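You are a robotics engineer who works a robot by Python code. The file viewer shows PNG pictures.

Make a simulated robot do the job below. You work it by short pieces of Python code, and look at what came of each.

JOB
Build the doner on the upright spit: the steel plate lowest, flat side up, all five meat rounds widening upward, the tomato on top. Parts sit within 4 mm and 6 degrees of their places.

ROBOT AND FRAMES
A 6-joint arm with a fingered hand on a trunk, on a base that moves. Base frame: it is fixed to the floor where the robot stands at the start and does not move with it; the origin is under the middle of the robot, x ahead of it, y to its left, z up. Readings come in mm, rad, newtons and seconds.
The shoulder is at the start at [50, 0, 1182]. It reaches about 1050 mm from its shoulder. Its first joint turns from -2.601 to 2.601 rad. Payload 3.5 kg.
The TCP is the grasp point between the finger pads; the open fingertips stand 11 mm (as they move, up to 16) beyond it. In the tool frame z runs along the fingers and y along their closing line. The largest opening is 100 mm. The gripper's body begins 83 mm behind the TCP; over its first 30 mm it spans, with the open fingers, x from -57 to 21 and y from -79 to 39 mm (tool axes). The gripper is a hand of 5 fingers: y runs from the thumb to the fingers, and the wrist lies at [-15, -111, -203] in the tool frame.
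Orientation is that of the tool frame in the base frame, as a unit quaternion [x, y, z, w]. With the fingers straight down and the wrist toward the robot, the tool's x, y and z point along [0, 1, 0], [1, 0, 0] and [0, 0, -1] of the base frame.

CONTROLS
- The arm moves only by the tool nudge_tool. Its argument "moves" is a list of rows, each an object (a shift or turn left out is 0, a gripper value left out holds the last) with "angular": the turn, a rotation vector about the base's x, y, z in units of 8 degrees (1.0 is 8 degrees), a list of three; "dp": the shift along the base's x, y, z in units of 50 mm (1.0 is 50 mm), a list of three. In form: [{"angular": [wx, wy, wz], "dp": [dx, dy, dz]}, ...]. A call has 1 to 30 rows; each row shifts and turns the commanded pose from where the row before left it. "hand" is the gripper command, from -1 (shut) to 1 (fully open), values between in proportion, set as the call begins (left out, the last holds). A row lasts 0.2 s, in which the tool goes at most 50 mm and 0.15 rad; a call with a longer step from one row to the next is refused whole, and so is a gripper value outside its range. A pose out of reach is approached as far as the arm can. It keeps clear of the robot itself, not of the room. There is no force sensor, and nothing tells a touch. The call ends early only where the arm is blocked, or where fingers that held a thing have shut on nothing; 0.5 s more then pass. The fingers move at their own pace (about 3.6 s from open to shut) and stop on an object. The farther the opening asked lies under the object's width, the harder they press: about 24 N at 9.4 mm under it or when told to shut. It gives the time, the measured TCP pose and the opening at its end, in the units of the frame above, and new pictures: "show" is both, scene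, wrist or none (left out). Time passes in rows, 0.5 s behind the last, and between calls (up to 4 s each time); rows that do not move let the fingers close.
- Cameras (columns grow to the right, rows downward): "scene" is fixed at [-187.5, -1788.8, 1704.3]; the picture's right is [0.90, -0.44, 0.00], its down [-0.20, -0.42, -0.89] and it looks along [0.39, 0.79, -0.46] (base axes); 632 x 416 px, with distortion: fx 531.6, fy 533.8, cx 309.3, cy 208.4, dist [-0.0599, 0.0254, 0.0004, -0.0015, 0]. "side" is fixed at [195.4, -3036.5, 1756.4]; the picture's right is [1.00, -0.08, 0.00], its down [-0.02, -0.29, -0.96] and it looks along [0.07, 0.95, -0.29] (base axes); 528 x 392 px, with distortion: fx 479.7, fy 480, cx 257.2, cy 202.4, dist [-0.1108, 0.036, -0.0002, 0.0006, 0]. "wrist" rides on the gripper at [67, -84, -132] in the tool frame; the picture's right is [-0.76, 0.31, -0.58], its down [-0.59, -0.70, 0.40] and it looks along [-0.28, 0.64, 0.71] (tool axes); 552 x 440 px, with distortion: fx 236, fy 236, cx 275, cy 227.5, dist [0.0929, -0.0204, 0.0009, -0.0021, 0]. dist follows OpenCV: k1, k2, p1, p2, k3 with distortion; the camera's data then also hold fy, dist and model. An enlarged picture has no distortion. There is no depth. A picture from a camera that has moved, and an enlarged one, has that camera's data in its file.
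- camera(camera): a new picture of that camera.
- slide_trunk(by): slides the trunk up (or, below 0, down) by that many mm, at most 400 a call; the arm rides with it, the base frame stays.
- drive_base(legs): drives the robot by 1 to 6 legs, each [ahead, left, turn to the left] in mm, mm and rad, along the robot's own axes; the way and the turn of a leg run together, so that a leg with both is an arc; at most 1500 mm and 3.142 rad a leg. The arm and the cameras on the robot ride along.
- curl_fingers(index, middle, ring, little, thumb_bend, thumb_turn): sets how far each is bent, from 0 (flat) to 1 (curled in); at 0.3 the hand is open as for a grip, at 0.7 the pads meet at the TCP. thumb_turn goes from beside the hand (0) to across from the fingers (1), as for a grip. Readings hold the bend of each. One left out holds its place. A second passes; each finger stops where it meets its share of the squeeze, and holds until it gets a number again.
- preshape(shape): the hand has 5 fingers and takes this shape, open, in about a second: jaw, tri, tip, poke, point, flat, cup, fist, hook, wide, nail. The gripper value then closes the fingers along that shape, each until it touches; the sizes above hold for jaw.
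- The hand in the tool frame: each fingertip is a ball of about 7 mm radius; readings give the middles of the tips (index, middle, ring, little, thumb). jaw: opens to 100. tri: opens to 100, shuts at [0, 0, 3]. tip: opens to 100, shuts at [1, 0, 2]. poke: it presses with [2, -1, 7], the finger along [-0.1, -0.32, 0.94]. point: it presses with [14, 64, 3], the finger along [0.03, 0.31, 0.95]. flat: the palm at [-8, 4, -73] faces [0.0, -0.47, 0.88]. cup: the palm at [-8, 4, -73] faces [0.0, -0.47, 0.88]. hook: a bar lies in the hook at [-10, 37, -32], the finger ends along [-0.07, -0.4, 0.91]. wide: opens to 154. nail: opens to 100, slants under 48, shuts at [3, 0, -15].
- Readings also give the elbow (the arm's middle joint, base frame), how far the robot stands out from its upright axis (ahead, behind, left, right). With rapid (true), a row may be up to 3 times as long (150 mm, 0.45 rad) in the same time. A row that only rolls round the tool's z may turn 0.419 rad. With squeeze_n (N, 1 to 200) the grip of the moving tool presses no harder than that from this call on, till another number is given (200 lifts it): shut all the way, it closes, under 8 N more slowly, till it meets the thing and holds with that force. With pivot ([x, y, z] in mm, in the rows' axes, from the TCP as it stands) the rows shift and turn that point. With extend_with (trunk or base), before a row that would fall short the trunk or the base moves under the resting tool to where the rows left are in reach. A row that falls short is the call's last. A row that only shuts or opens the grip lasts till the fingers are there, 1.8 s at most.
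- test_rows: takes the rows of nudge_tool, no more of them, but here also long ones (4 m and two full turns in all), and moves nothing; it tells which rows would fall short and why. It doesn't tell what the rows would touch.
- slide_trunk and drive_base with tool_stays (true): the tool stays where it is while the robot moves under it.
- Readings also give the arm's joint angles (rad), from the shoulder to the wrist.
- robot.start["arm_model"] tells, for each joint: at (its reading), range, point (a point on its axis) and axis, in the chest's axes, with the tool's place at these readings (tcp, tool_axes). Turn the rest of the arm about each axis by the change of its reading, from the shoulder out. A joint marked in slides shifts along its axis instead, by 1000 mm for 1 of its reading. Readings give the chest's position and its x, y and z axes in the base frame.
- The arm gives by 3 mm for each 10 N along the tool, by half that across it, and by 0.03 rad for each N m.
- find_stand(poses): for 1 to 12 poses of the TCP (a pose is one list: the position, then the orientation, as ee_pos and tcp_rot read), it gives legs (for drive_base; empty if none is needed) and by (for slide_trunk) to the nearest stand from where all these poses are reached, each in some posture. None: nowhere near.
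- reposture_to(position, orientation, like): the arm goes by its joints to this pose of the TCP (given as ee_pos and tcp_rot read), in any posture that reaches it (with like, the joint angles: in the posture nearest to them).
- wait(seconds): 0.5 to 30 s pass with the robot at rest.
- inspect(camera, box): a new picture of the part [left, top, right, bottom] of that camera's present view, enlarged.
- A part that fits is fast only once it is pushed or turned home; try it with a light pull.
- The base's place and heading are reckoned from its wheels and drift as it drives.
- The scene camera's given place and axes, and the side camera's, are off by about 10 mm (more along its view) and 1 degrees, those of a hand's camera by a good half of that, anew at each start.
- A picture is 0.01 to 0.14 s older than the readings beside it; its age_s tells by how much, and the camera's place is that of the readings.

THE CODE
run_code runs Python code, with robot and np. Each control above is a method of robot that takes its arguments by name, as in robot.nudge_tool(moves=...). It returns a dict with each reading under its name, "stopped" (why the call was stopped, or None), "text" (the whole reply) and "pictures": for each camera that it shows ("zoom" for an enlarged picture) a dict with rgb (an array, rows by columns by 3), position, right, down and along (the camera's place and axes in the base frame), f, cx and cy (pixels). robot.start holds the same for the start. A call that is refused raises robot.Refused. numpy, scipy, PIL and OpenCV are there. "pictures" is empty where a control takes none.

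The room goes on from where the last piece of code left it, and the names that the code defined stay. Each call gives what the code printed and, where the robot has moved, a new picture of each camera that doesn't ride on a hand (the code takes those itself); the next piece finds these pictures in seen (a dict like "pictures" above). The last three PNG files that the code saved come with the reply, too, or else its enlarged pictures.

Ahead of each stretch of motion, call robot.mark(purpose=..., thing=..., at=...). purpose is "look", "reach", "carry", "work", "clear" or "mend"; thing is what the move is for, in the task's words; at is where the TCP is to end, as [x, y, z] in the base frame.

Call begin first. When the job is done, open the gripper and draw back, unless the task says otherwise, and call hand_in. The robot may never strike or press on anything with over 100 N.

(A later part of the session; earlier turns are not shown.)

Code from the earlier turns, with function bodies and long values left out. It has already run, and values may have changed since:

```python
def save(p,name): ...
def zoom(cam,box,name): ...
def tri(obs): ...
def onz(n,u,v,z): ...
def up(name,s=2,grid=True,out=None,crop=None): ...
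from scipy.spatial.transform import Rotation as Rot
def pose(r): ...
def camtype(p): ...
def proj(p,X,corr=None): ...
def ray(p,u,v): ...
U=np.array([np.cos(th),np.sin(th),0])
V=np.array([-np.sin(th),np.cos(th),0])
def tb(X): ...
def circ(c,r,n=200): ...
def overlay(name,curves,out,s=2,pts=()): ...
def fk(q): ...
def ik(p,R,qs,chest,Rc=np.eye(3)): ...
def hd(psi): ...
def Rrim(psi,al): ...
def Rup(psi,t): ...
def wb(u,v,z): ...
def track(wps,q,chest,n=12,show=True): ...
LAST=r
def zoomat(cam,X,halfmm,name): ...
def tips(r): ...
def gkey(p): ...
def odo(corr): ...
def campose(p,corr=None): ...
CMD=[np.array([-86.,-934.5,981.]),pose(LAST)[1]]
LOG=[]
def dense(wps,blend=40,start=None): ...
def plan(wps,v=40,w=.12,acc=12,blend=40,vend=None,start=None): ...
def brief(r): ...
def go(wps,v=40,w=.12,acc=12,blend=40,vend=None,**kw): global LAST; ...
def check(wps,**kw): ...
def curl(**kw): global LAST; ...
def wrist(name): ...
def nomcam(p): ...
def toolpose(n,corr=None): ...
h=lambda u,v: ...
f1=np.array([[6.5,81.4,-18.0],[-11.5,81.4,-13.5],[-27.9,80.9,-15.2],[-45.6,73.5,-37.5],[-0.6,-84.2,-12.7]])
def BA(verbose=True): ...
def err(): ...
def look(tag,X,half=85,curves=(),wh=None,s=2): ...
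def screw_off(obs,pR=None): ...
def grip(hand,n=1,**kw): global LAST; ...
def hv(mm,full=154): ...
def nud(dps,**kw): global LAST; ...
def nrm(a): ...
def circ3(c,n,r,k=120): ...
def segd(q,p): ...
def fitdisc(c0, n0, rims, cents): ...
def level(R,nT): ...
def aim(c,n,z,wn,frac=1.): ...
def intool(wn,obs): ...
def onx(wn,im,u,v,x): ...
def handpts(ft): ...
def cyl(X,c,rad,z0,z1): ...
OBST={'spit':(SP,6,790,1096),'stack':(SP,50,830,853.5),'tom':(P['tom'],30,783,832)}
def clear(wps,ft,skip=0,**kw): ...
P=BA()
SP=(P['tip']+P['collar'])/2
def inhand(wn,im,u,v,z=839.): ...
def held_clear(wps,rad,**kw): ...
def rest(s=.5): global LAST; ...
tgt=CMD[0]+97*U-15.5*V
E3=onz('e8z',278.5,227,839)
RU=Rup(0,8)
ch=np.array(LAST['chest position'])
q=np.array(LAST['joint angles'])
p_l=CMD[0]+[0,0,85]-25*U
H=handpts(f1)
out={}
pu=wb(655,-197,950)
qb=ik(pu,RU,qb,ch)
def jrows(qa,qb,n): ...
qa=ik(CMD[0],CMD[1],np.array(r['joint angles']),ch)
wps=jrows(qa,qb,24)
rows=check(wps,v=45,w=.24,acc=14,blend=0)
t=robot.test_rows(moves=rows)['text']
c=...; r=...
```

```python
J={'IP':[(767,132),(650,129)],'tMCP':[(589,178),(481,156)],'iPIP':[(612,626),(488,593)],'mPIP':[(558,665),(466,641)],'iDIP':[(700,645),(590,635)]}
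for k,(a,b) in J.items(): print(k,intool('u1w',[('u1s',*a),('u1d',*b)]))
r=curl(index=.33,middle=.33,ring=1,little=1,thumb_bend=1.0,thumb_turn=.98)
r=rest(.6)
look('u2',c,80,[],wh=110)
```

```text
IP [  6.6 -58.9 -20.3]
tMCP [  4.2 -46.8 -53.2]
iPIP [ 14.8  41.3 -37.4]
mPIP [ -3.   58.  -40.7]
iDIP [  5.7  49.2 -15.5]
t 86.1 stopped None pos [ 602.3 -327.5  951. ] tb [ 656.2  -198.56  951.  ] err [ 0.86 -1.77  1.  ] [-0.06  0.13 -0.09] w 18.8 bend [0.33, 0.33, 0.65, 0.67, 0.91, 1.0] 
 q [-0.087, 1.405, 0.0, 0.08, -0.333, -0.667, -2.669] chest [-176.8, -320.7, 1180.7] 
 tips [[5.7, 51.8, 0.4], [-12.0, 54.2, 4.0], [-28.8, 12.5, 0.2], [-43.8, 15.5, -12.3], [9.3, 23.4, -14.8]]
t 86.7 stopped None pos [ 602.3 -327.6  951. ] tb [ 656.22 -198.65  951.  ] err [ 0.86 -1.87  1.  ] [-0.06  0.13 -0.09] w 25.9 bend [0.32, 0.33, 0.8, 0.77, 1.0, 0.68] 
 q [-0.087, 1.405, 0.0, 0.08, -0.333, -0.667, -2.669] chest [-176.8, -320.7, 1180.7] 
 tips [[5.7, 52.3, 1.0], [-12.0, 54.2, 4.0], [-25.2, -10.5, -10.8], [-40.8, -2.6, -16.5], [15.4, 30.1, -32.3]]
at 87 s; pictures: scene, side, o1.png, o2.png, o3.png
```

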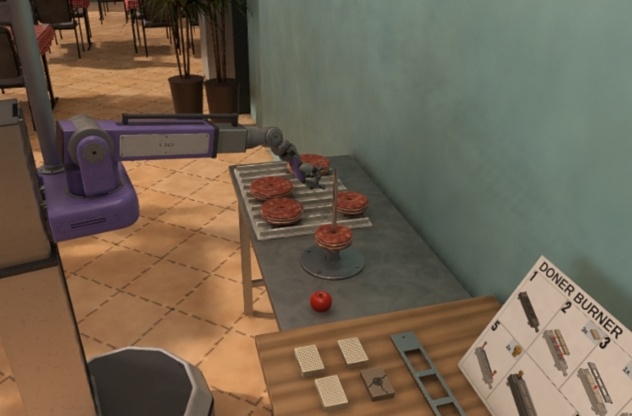

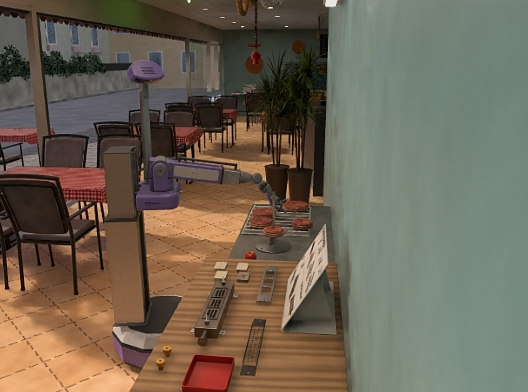

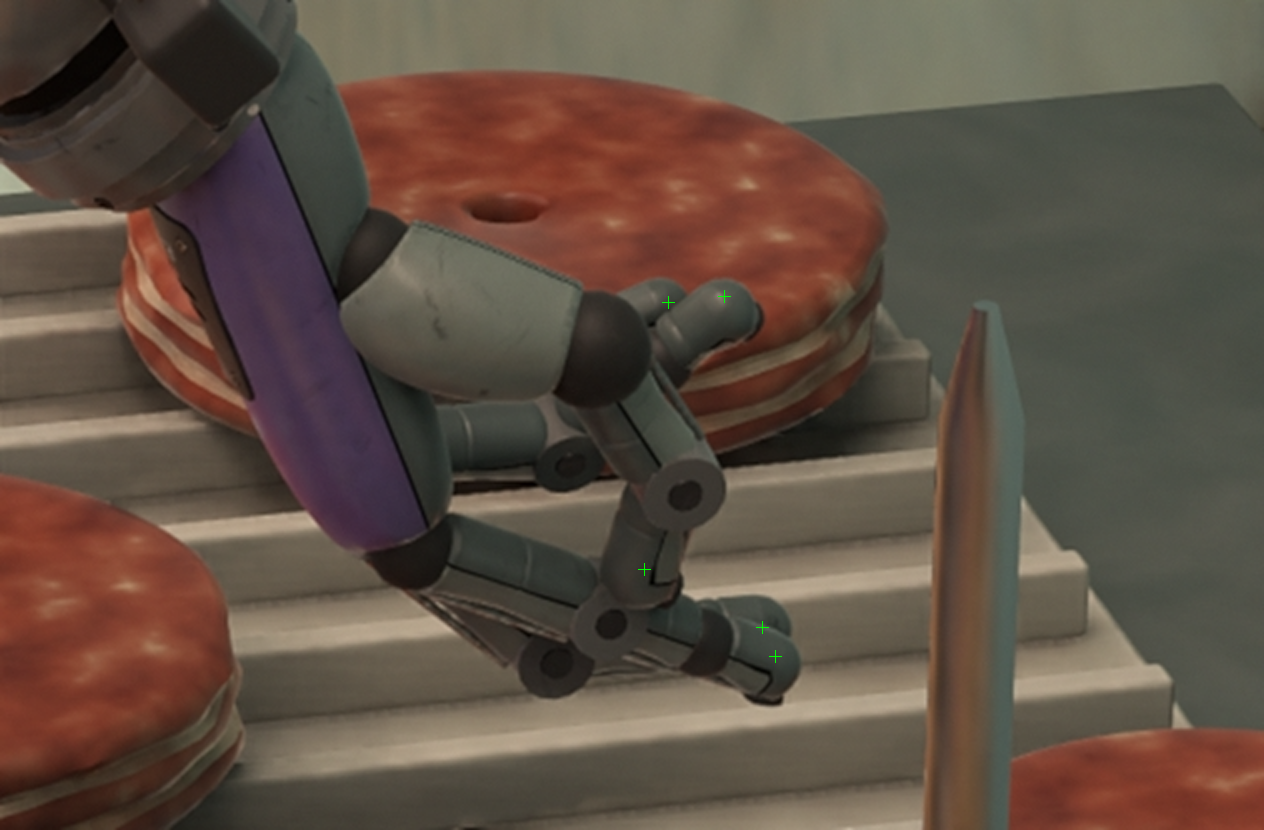

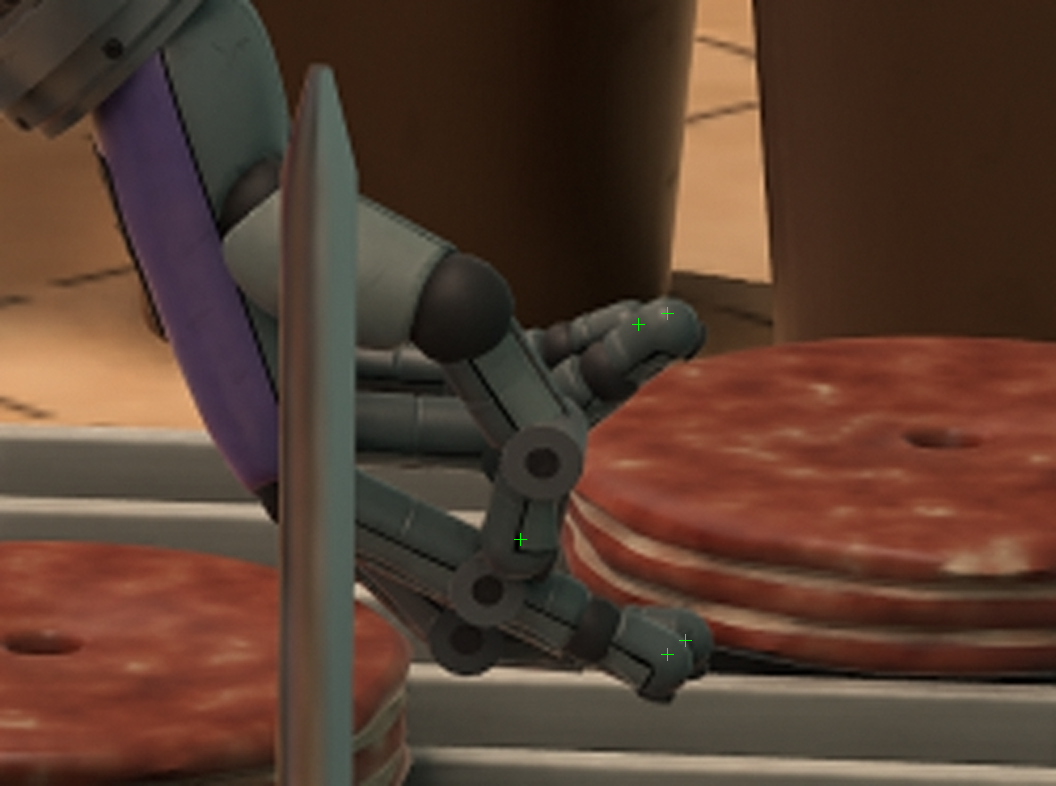

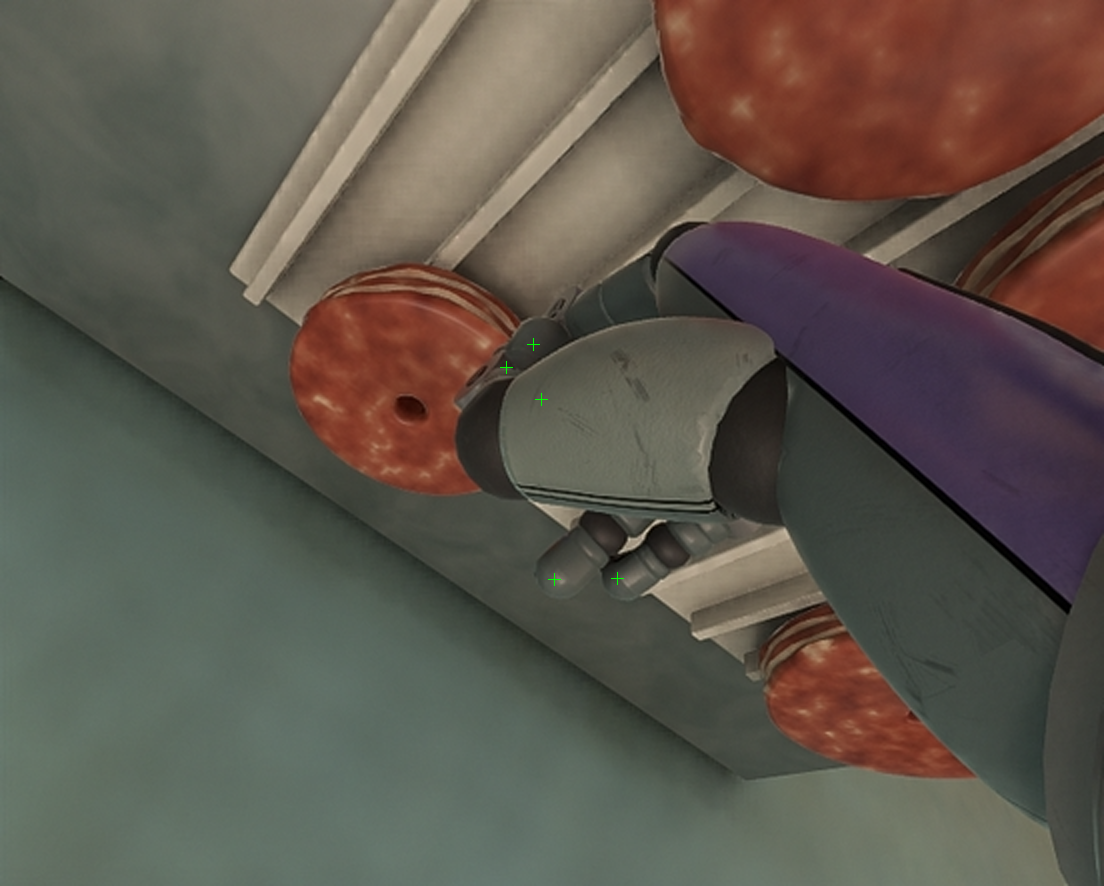

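```python
zoomat('scene',wb(770,-290,800),22,'g1');zoomat('side',wb(770,-290,800),28,'g2');zoomat('wrist',wb(640,-255,800),55,'g3')
def ribl(v0,w=4,z1=809.5,z0=789.5,u0=406,u1=786): return [np.array([wb(u,v,z) for u in np.linspace(u0,u1,150)]) for v,z in ((v0-w,z1),(v0+w,z1),(v0-w,z0))]
overlay('g1',ribl(-290.5),'o1.png');overlay('g2',ribl(-290.5),'o2.png');overlay('g3',ribl(-290.5)+ribl(-230)+ribl(-170),'o3.png')
```

```text
at 87 s; pictures: o1.png, o2.png, o3.png
```

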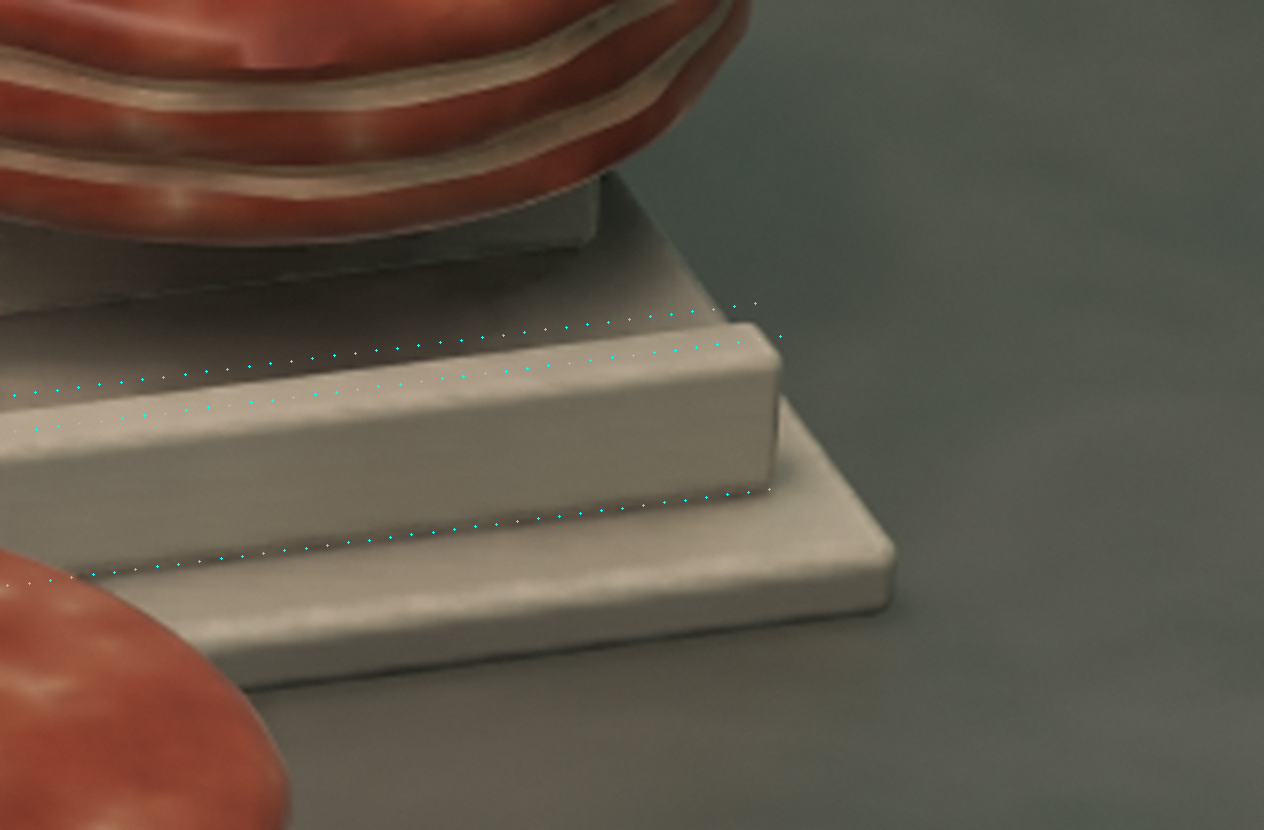

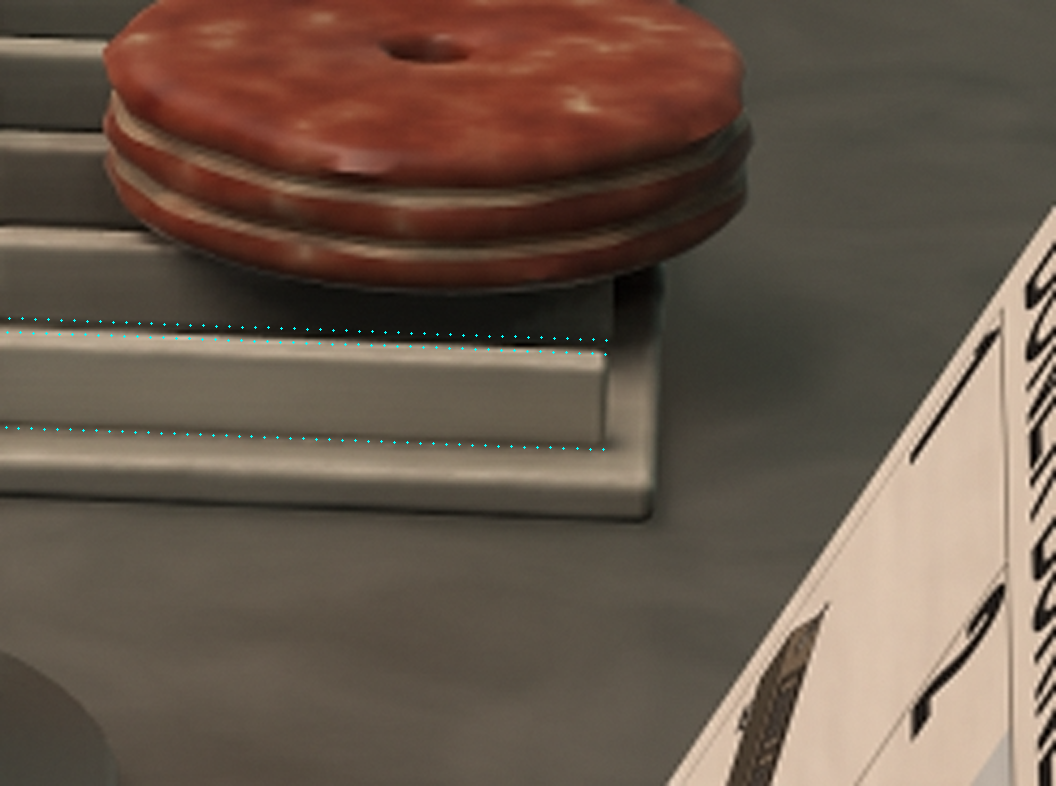

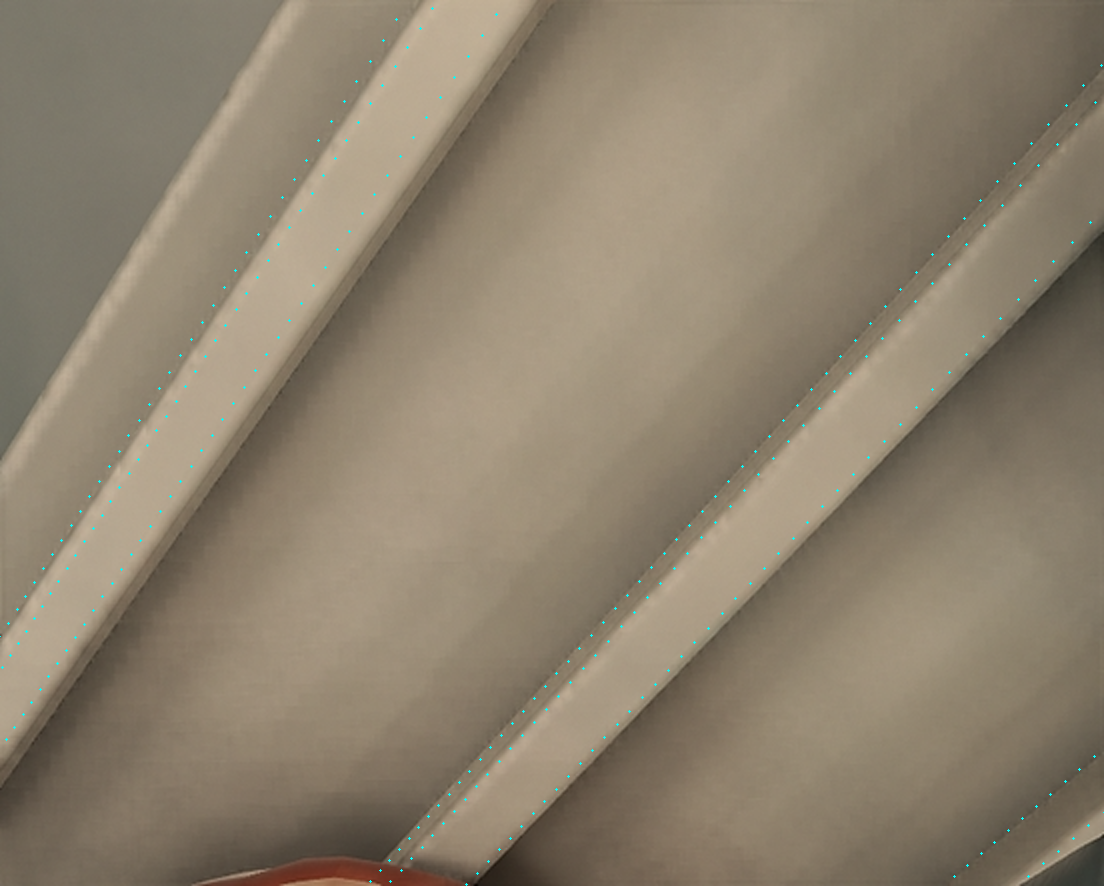

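```python
look('u3',c,70,[],wh=90)
```

```text
at 87 s; pictures: o1.png, o2.png, o3.png
```

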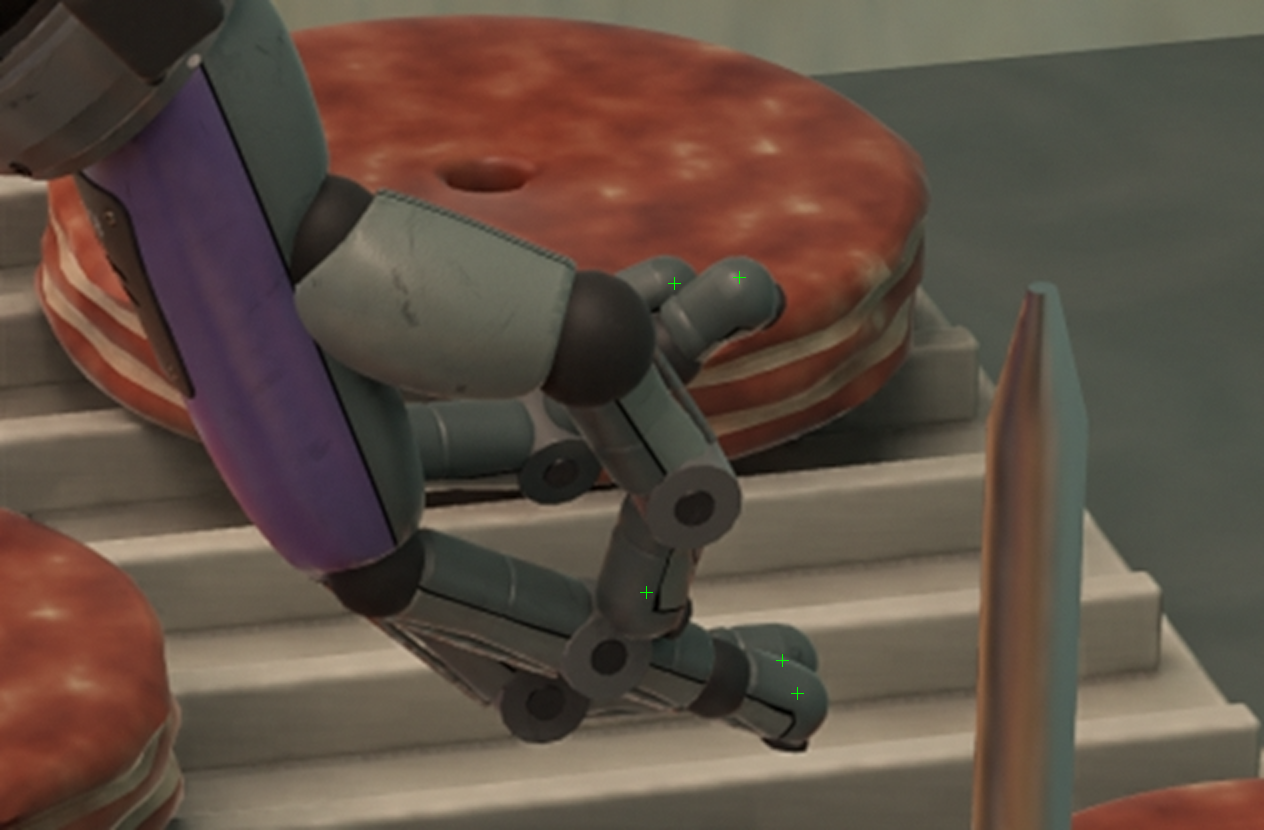

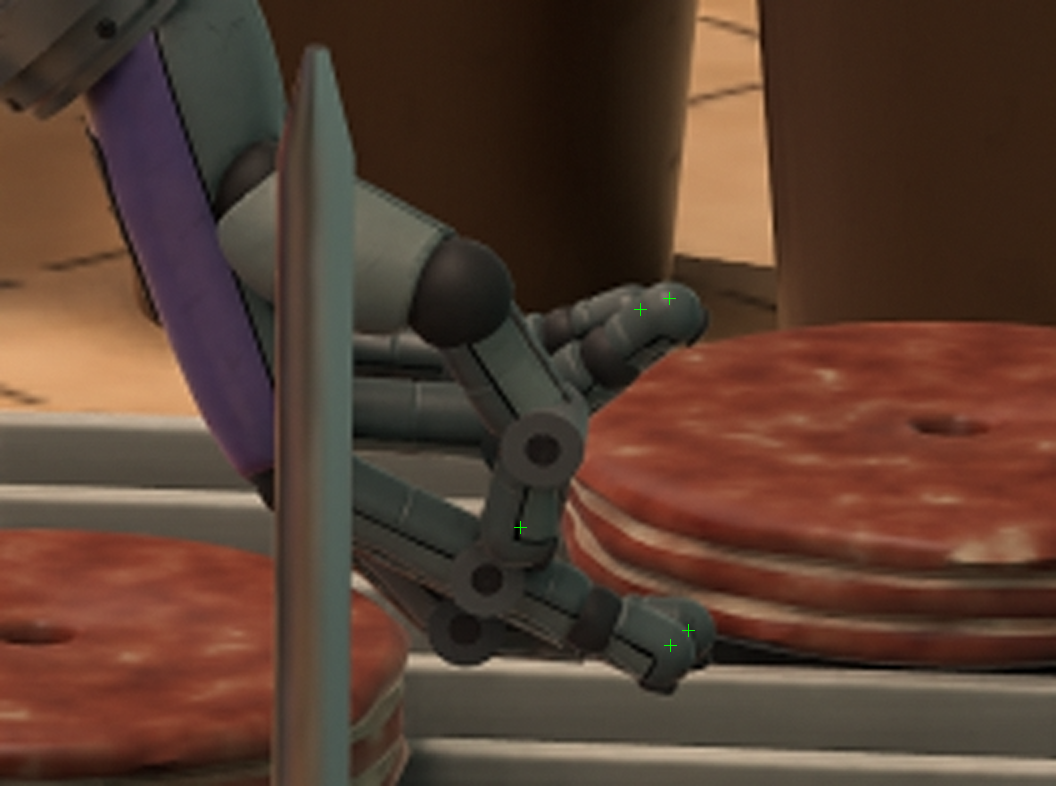

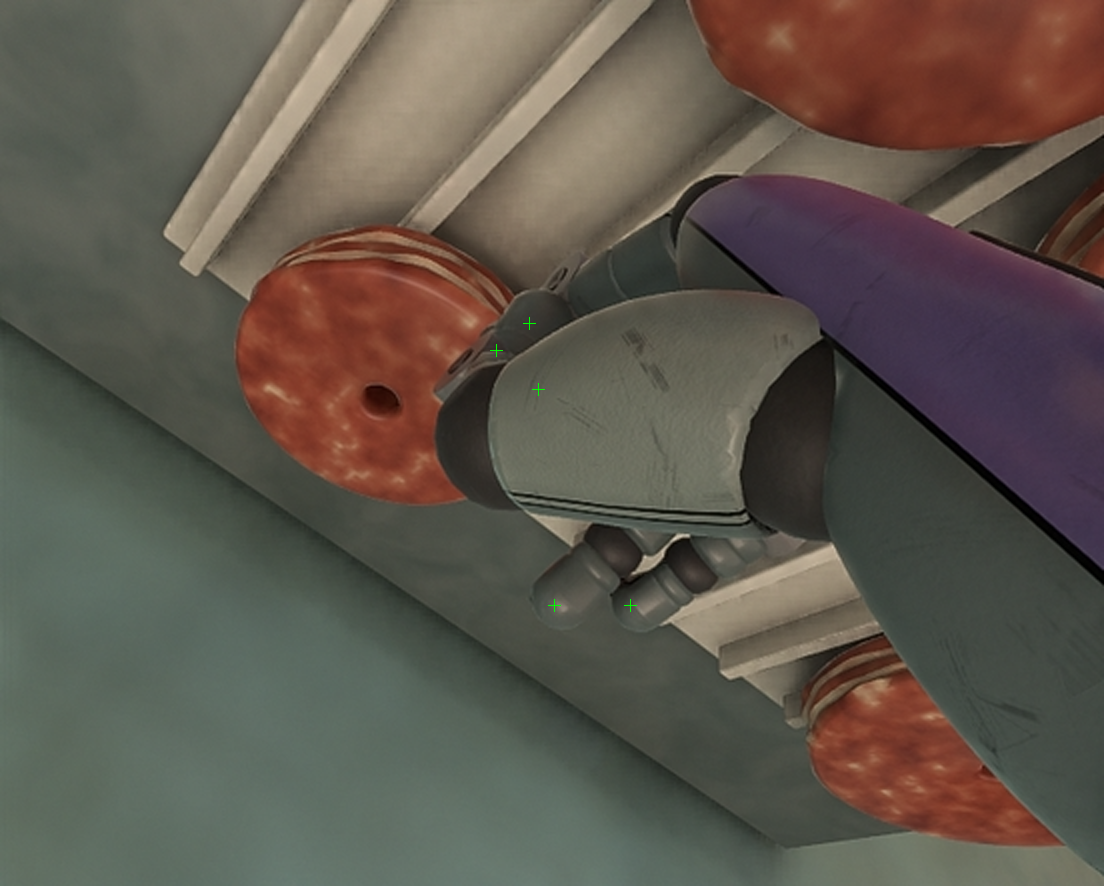

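```python
tipT=np.array([9,75,-9.5])
def tp(X,R): return (np.array(X)-R@tipT,R)
ch=np.array(LAST['chest position']);qn=np.array(LAST['joint angles'])
GOAL={'D':wb(426,-256,839),'C':wb(429,41,839),'B':wb(432,217,839),'E':wb(425,-112,839)}
P['E']=E3
for nm,X,psi,t_ in [('D0',P['D'],0,45),('D1',GOAL['D'],0,50),('C0',P['C'],0,45),('C1',GOAL['C'],0,45),('B0',P['B'],20,20),('B1',GOAL['B'],10,35),('E0',P['E'],0,28),('E1',GOAL['E'],0,42)]:
    print(nm,ik(*tp(X,Rup(psi,t_)),qn,ch).round(3).tolist())
```

```text
D0 [-0.08, 1.445, 0.0, 0.103, -0.04, -1.311, -2.85]
D1 [-0.005, 1.428, 0.0, 0.039, -0.01, -1.376, -2.931]
C0 [-0.346, 1.46, 0.0, 0.176, -0.074, -1.34, -2.579]
C1 [-0.493, 1.455, 0.0, 0.153, -0.091, -1.348, -2.429]
B0 [-0.444, 1.446, 0.0, 0.32, -0.206, -0.9, -2.759]
B1 [-0.714, 1.463, 0.0, 0.242, -0.223, -1.235, -2.348]
E0 [-0.019, 1.455, 0.0, 0.267, -0.109, -1.03, -2.882]
E1 [-0.291, 1.432, 0.0, 0.053, -0.095, -1.263, -2.625]
at 87 s; pictures: none, as the robot has not moved
```

```python
RD=Rup(-8,46)
robot.mark(purpose='reach',thing='third meat round',at=tp(P['D'],RD)[0].tolist())
r=curl(index=.15,middle=.52,ring=.52,little=.52,thumb_bend=.5,thumb_turn=.98)
wps=[tp(P['D']+[0,0,55]+45*U,Rup(-6,38)),tp(P['D']+[0,0,25],RD)]
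check(wps,v=35);clear(wps,[tipT,[-11,30,5],[-28,30,1],[-43,30,-13],[0,-33,4]])
r=go(wps,v=35,vend=6,blend=25)
look('d1',P['D']+[0,0,25],55,[circ(P['D'],9,20)],wh=70)
```

```text
t 88.0 stopped None pos [ 602.3 -327.5  951. ] tb [ 656.2  -198.56  951.  ] err [ 0.86 -1.77  1.  ] [-0.12  0.09 -0.03] w 92.1 bend [0.15, 0.52, 0.58, 0.54, 0.53, 0.93] 
 q [-0.087, 1.405, 0.0, 0.08, -0.333, -0.667, -2.669] chest [-176.8, -320.7, 1180.7] 
 tips [[9.2, 76.5, -10.8], [-11.1, 30.0, 4.2], [-27.4, 23.7, 0.3], [-42.0, 29.5, -11.9], [10.3, -30.5, 3.0]]
9 rows; q min [-0.087, 1.405, 0.079, -0.331, -1.377, -2.738] max [-0.076, 1.526, 0.11, -0.05, -0.667, -2.671] end [-0.076, 1.489, 0.108, -0.05, -1.377, -2.715] dq [0.   0.03 0.01 0.05 0.14 0.02]
clear {'E': (55.5, 0.0), 'D': (17.1, 0.97)}
11 rows
t 90.5 stopped None pos [ 511.8 -310.2  910.2] tb [ 564.07 -199.97  910.2 ] err [ 1.35 -0.11  0.85] [-0.23 -0.14  0.2 ] w 95.7 bend [0.15, 0.52, 0.52, 0.52, 0.45, 0.98] 
 q [-0.079, 1.489, 0.0, 0.11, -0.054, -1.374, -2.717] chest [-176.8, -320.7, 1180.7] 
 tips [[9.2, 76.5, -10.8], [-11.1, 30.0, 4.2], [-28.0, 30.3, -0.4], [-42.6, 32.8, -12.2], [2.8, -33.6, 3.3]]
at 91 s; pictures: scene, side, o1.png, o2.png, o3.png
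```

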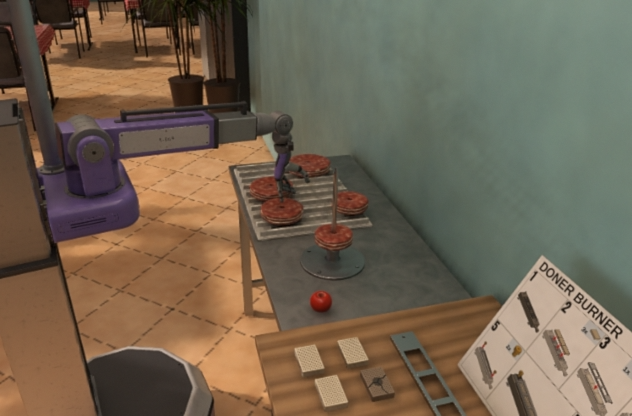

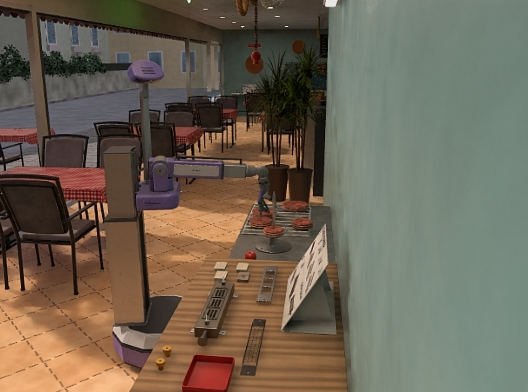

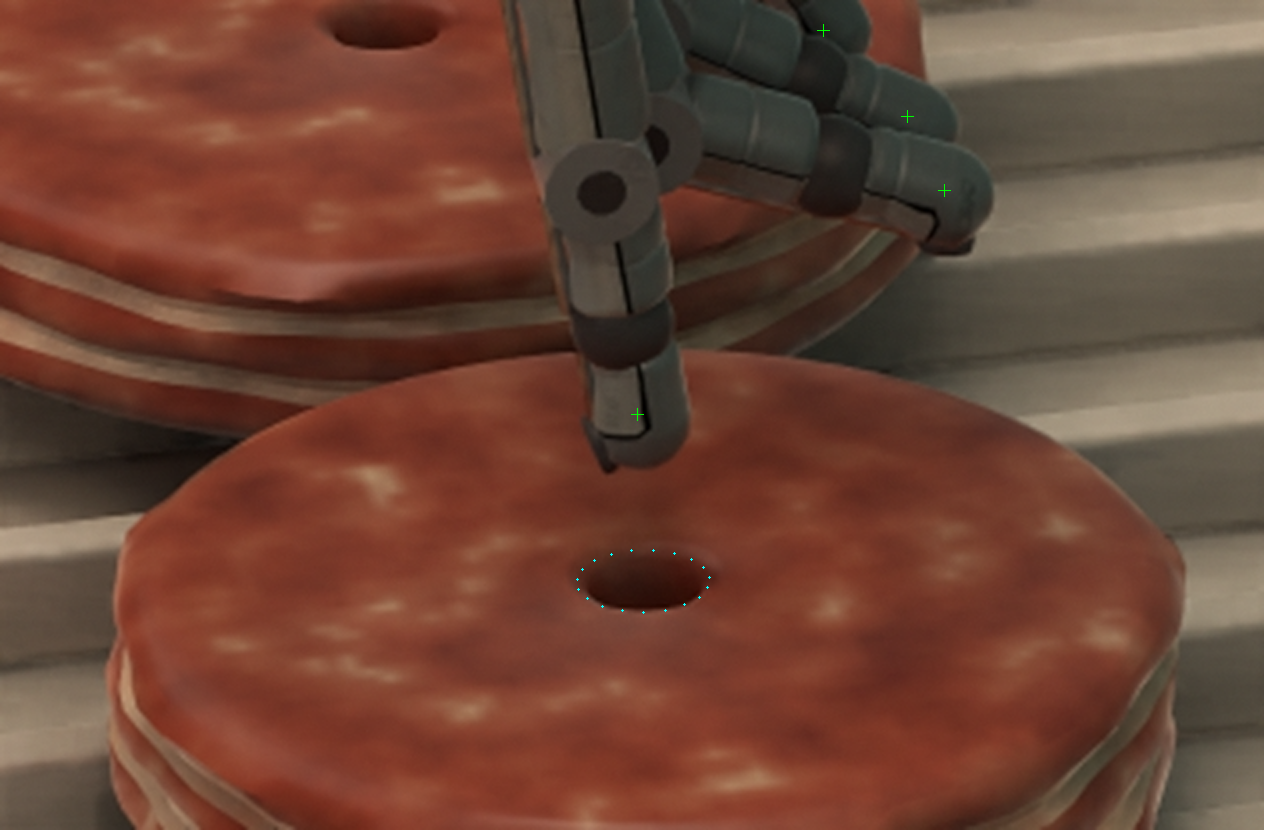

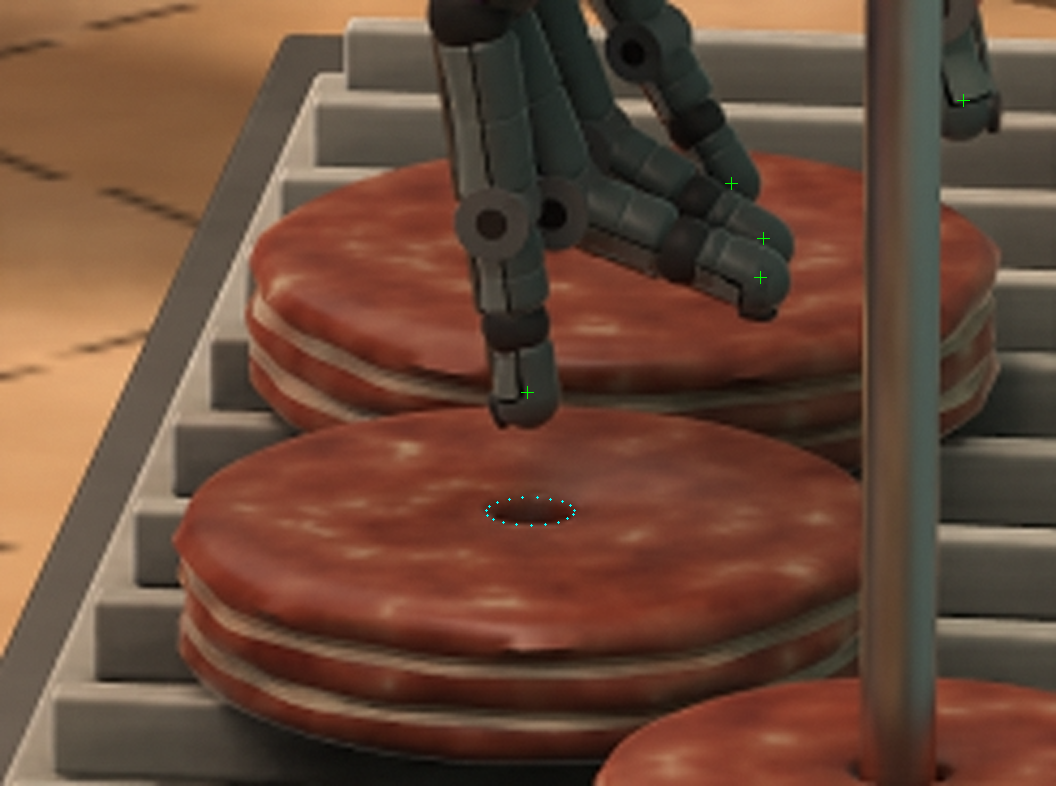

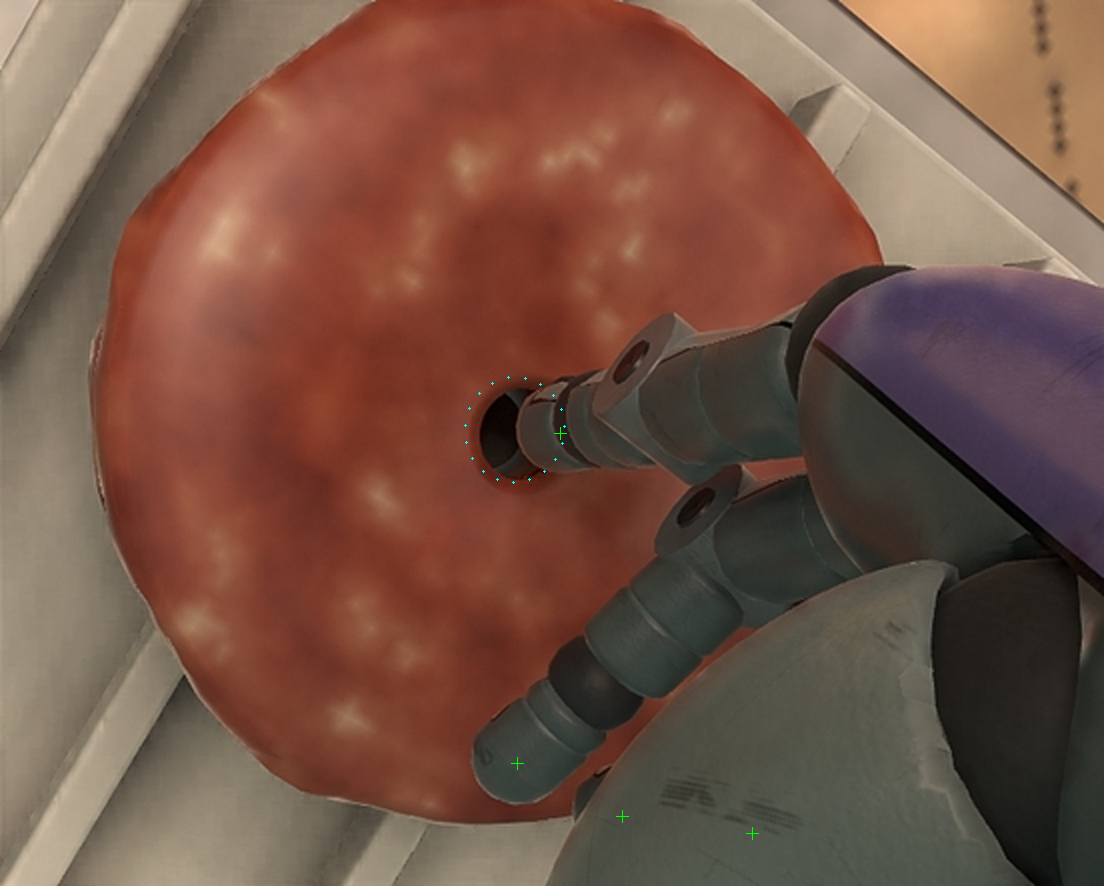

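```python
tipT=np.array([9.2,76.5,-10.8]);ED=np.array([1.,-.3,.8])
def tp(X,R): return (np.array(X)-R@tipT-ED,R)
dz=np.array([0,0,-3.5])
wps=[tp(P['D']+dz,RD),tp(GOAL['D']+dz,RD)]
robot.mark(purpose='work',thing='third meat round',at=wps[-1][0].tolist())
def chain(parts,**kw):
    # parts: list of (wps, plan kwargs); one call, resting only at the joins
    global LAST
    rows=[];st=list(CMD);ends=[]
    for w_,k_ in parts:
        if isinstance(w_,int): rows+=[{'dp':[0,0,0]}]*w_;ends+=[list(st)]*w_;continue
        rw,pk,Rk=plan(w_,start=st,**k_);rows+=rw;ends+=[[pk[i],Rk[i].as_matrix()] for i in range(1,len(pk))];st=ends[-1]
    for i in range(0,len(rows),30):
        r=robot.nudge_tool(moves=rows[i:i+30],**kw);j=min(i+30,len(rows));LAST=r;LOG.append(r);CMD[0],CMD[1]=ends[j-1]
        if r['stopped'] or np.linalg.norm(pose(r)[0]-CMD[0])>10: print('!!',r['text']);break
    print(len(rows),'rows');brief(r);return r
check(wps,blend=0)
r=chain([([wps[0]],dict(v=12,acc=6,vend=4)),([wps[1]],dict(v=16,acc=5,vend=3))])
look('d2',GOAL['D']+[0,0,0],80,[circ(GOAL['D'],9,20),circ(GOAL['D'],72,60)],wh=90,s=1)
```

```text
7 rows; q min [-0.076, 1.417, 0.026, -0.05, -1.377, -2.778] max [-0.011, 1.489, 0.11, -0.043, -1.302, -2.713] end [-0.011, 1.417, 0.026, -0.043, -1.302, -2.778] dq [0.02 0.03 0.03 0.   0.03 0.02]
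16 rows
t 94.2 stopped None pos [ 426.9 -350.3  880.3] tb [ 489.07 -256.45  880.3 ] err [ 0.69 -1.11  0.23] [-0.09  0.17 -0.03] w 91.4 bend [0.18, 0.52, 0.52, 0.52, 0.45, 0.98] 
 q [-0.014, 1.419, 0.0, 0.028, -0.044, -1.309, -2.777] chest [-177.0, -320.6, 1180.7] 
 tips [[10.4, 71.9, -7.7], [-11.1, 30.0, 4.2], [-28.0, 30.3, -0.4], [-42.6, 32.8, -12.2], [2.8, -33.6, 3.3]]
at 94 s; pictures: scene, side, o1.png, o2.png, o3.png
```

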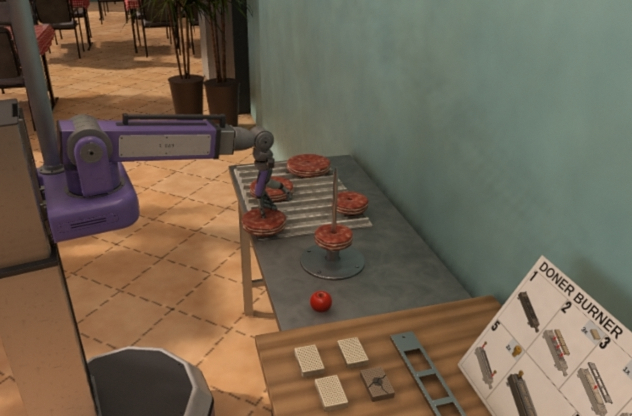

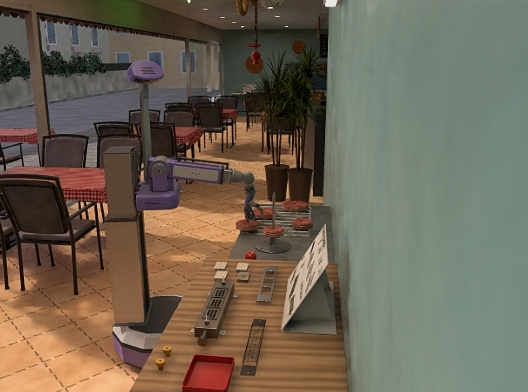

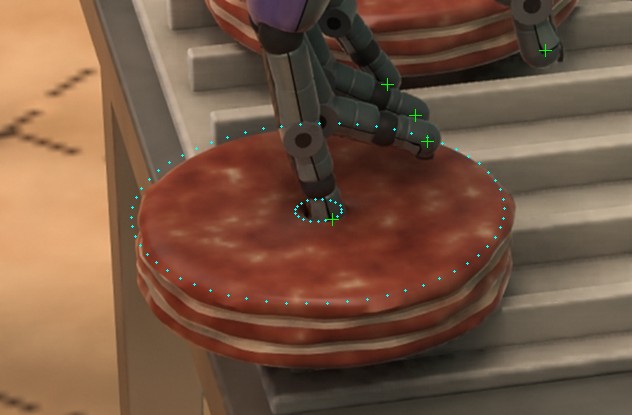

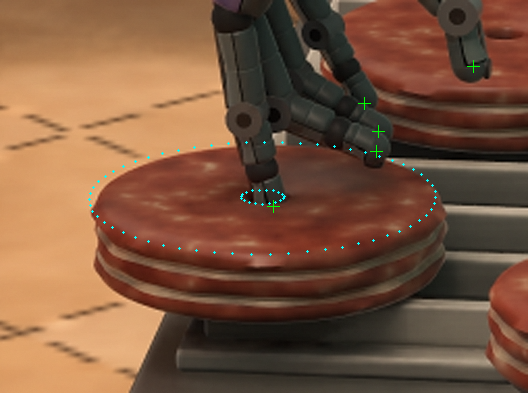

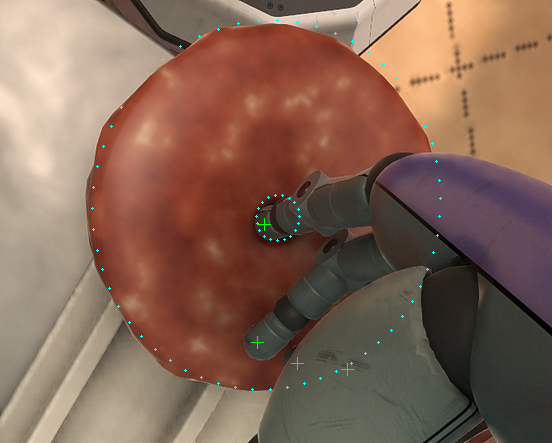

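```python
def drag(k,thing,R0_,path,dz=-3.5,v=20):
    X0=P[k].copy();X0[2]=839
    here=CMD[0]+CMD[1]@tipT+ED
    w1=[tp(here+3*U+[0,0,34],CMD[1]),tp(X0+[0,0,34],R0_),tp(X0+[0,0,dz],R0_)]
    w2=[tp(X+[0,0,dz],R_) for X,R_ in path]
    check(w1+w2,blend=0)
    robot.mark(purpose='reach',thing=thing,at=w1[-1][0].tolist())
    r=go(w1,v=38,acc=9,vend=4,blend=20)
    if r['stopped'] or np.linalg.norm(np.array(r['fingertips'][0])-tipT)>5 or np.linalg.norm(err()-ED)>4.5: print('not seated');return False
    robot.mark(purpose='work',thing=thing,at=w2[-1][0].tolist())
    r=go(w2,v=v,acc=5,vend=3,blend=40);return True
drag('C','fourth meat round',Rup(-4,46),[(GOAL['C']-1.5*U+1*V,Rup(-4,46))])
look('c2',GOAL['C'],90,[circ(GOAL['C'],9,20),circ(GOAL['C'],80,60)],wh=95,s=1)
```

```text
14 rows; q min [-0.488, 1.417, 0.025, -0.086, -1.405, -2.781] max [-0.009, 1.508, 0.181, -0.043, -1.302, -2.366] end [-0.488, 1.45, 0.159, -0.086, -1.361, -2.366] dq [0.06 0.05 0.03 0.01 0.05 0.06]
15 rows
t 97.7 stopped None pos [ 550.5 -130.4  880.9] tb [565.51 -16.06 880.9 ] err [1.65 0.71 0.83] [ 0.07 -0.02 -0.31] w 96.3 bend [0.14, 0.52, 0.52, 0.52, 0.45, 0.98] 
 q [-0.342, 1.456, 0.0, 0.185, -0.07, -1.354, -2.51] chest [-177.2, -320.2, 1181.6] 
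 tips [[10.0, 77.0, -11.9], [-11.1, 30.0, 4.2], [-28.0, 30.3, -0.4], [-42.6, 32.8, -12.2], [2.8, -32.2, 3.0]]
11 rows
t 100.3 stopped None pos [490.2 -55.8 879.7] tb [491.33  44.77 879.7 ] err [ 1.38 -2.47 -0.37] [-0.35 -0.04  0.05] w 93.1 bend [0.16, 0.52, 0.52, 0.52, 0.45, 0.98] 
 q [-0.489, 1.45, 0.0, 0.161, -0.091, -1.365, -2.368] chest [-177.5, -320.2, 1181.6] 
 tips [[5.0, 75.2, -9.6], [-11.1, 30.0, 4.2], [-28.0, 30.3, -0.4], [-42.6, 32.8, -12.2], [2.8, -32.2, 3.0]]
at 100 s; pictures: scene, side, o1.png, o2.png, o3.png
```

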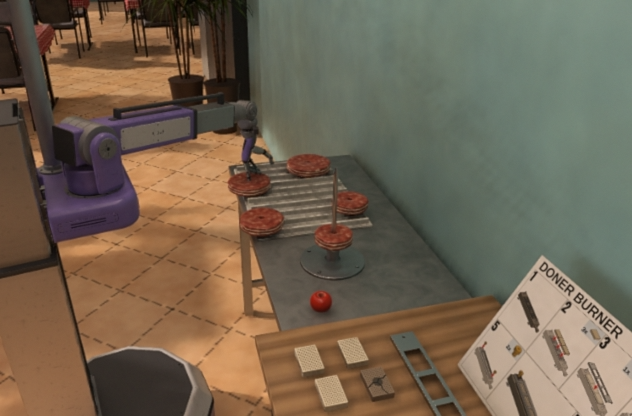

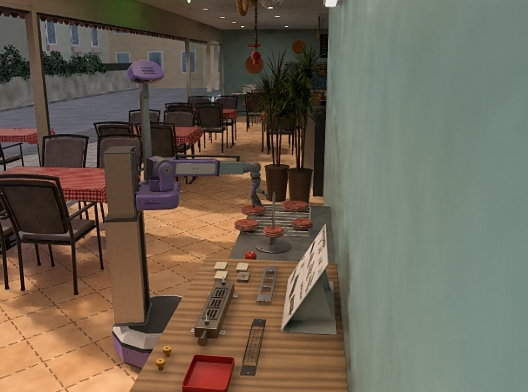

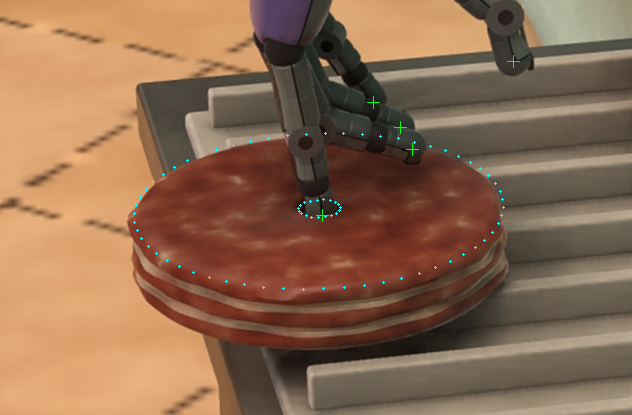

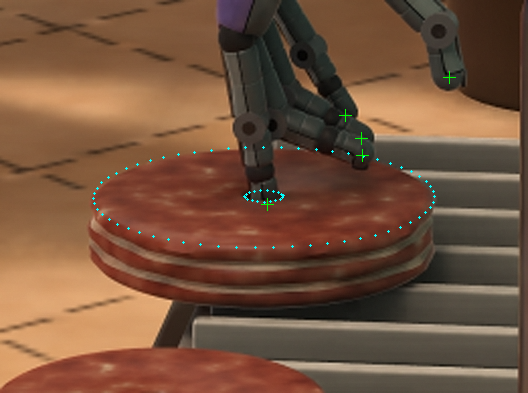

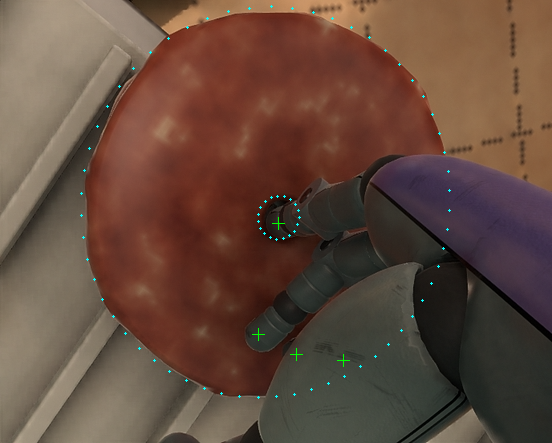

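```python
GOAL['B']=wb(430,220,839)
drag('B','largest meat round',Rup(22,21),[(wb(590,220,837),Rup(12,33)),(GOAL['B']-2*U-[0,0,3],Rup(5,44))],dz=-.5,v=24)
look('b2',GOAL['B'],95,[circ(GOAL['B'],9,20),circ(GOAL['B'],88,60)],wh=100,s=1)
```

```text
19 rows; q min [-0.681, 1.449, 0.159, -0.201, -1.395, -2.821] max [-0.438, 1.504, 0.338, -0.085, -0.936, -2.326] end [-0.681, 1.468, 0.276, -0.115, -1.358, -2.326] dq [0.05 0.03 0.02 0.02 0.1  0.11]
16 rows
t 103.9 stopped None pos [746.1  29.  904.9] tb [724.72 179.7  904.9 ] err [ 1.27 -1.39 -0.35] [-0.24  0.27 -0.11] w 91.3 bend [0.17, 0.52, 0.52, 0.52, 0.45, 0.98] 
 q [-0.44, 1.449, 0.0, 0.325, -0.173, -0.916, -2.815] chest [-177.3, -320.2, 1181.7] 
 tips [[5.8, 73.3, -10.4], [-11.1, 30.0, 4.2], [-28.0, 30.3, -0.4], [-42.6, 32.8, -12.2], [2.8, -32.2, 3.0]]
17 rows
t 107.7 stopped None pos [526.8 130.1 883.6] tb [489.47 234.23 883.6 ] err [ 2.51 -0.87  1.37] [-0.14 -0.22 -0.05] w 93.1 bend [0.17, 0.52, 0.52, 0.52, 0.45, 0.98] 
 q [-0.681, 1.47, 0.0, 0.278, -0.119, -1.356, -2.327] chest [-177.4, -319.7, 1181.6] 
 tips [[4.1, 74.3, -10.2], [-11.1, 30.0, 4.2], [-28.0, 30.3, -0.4], [-42.6, 32.8, -12.2], [2.8, -34.1, 3.1]]
at 108 s; pictures: scene, side, o1.png, o2.png, o3.png
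```

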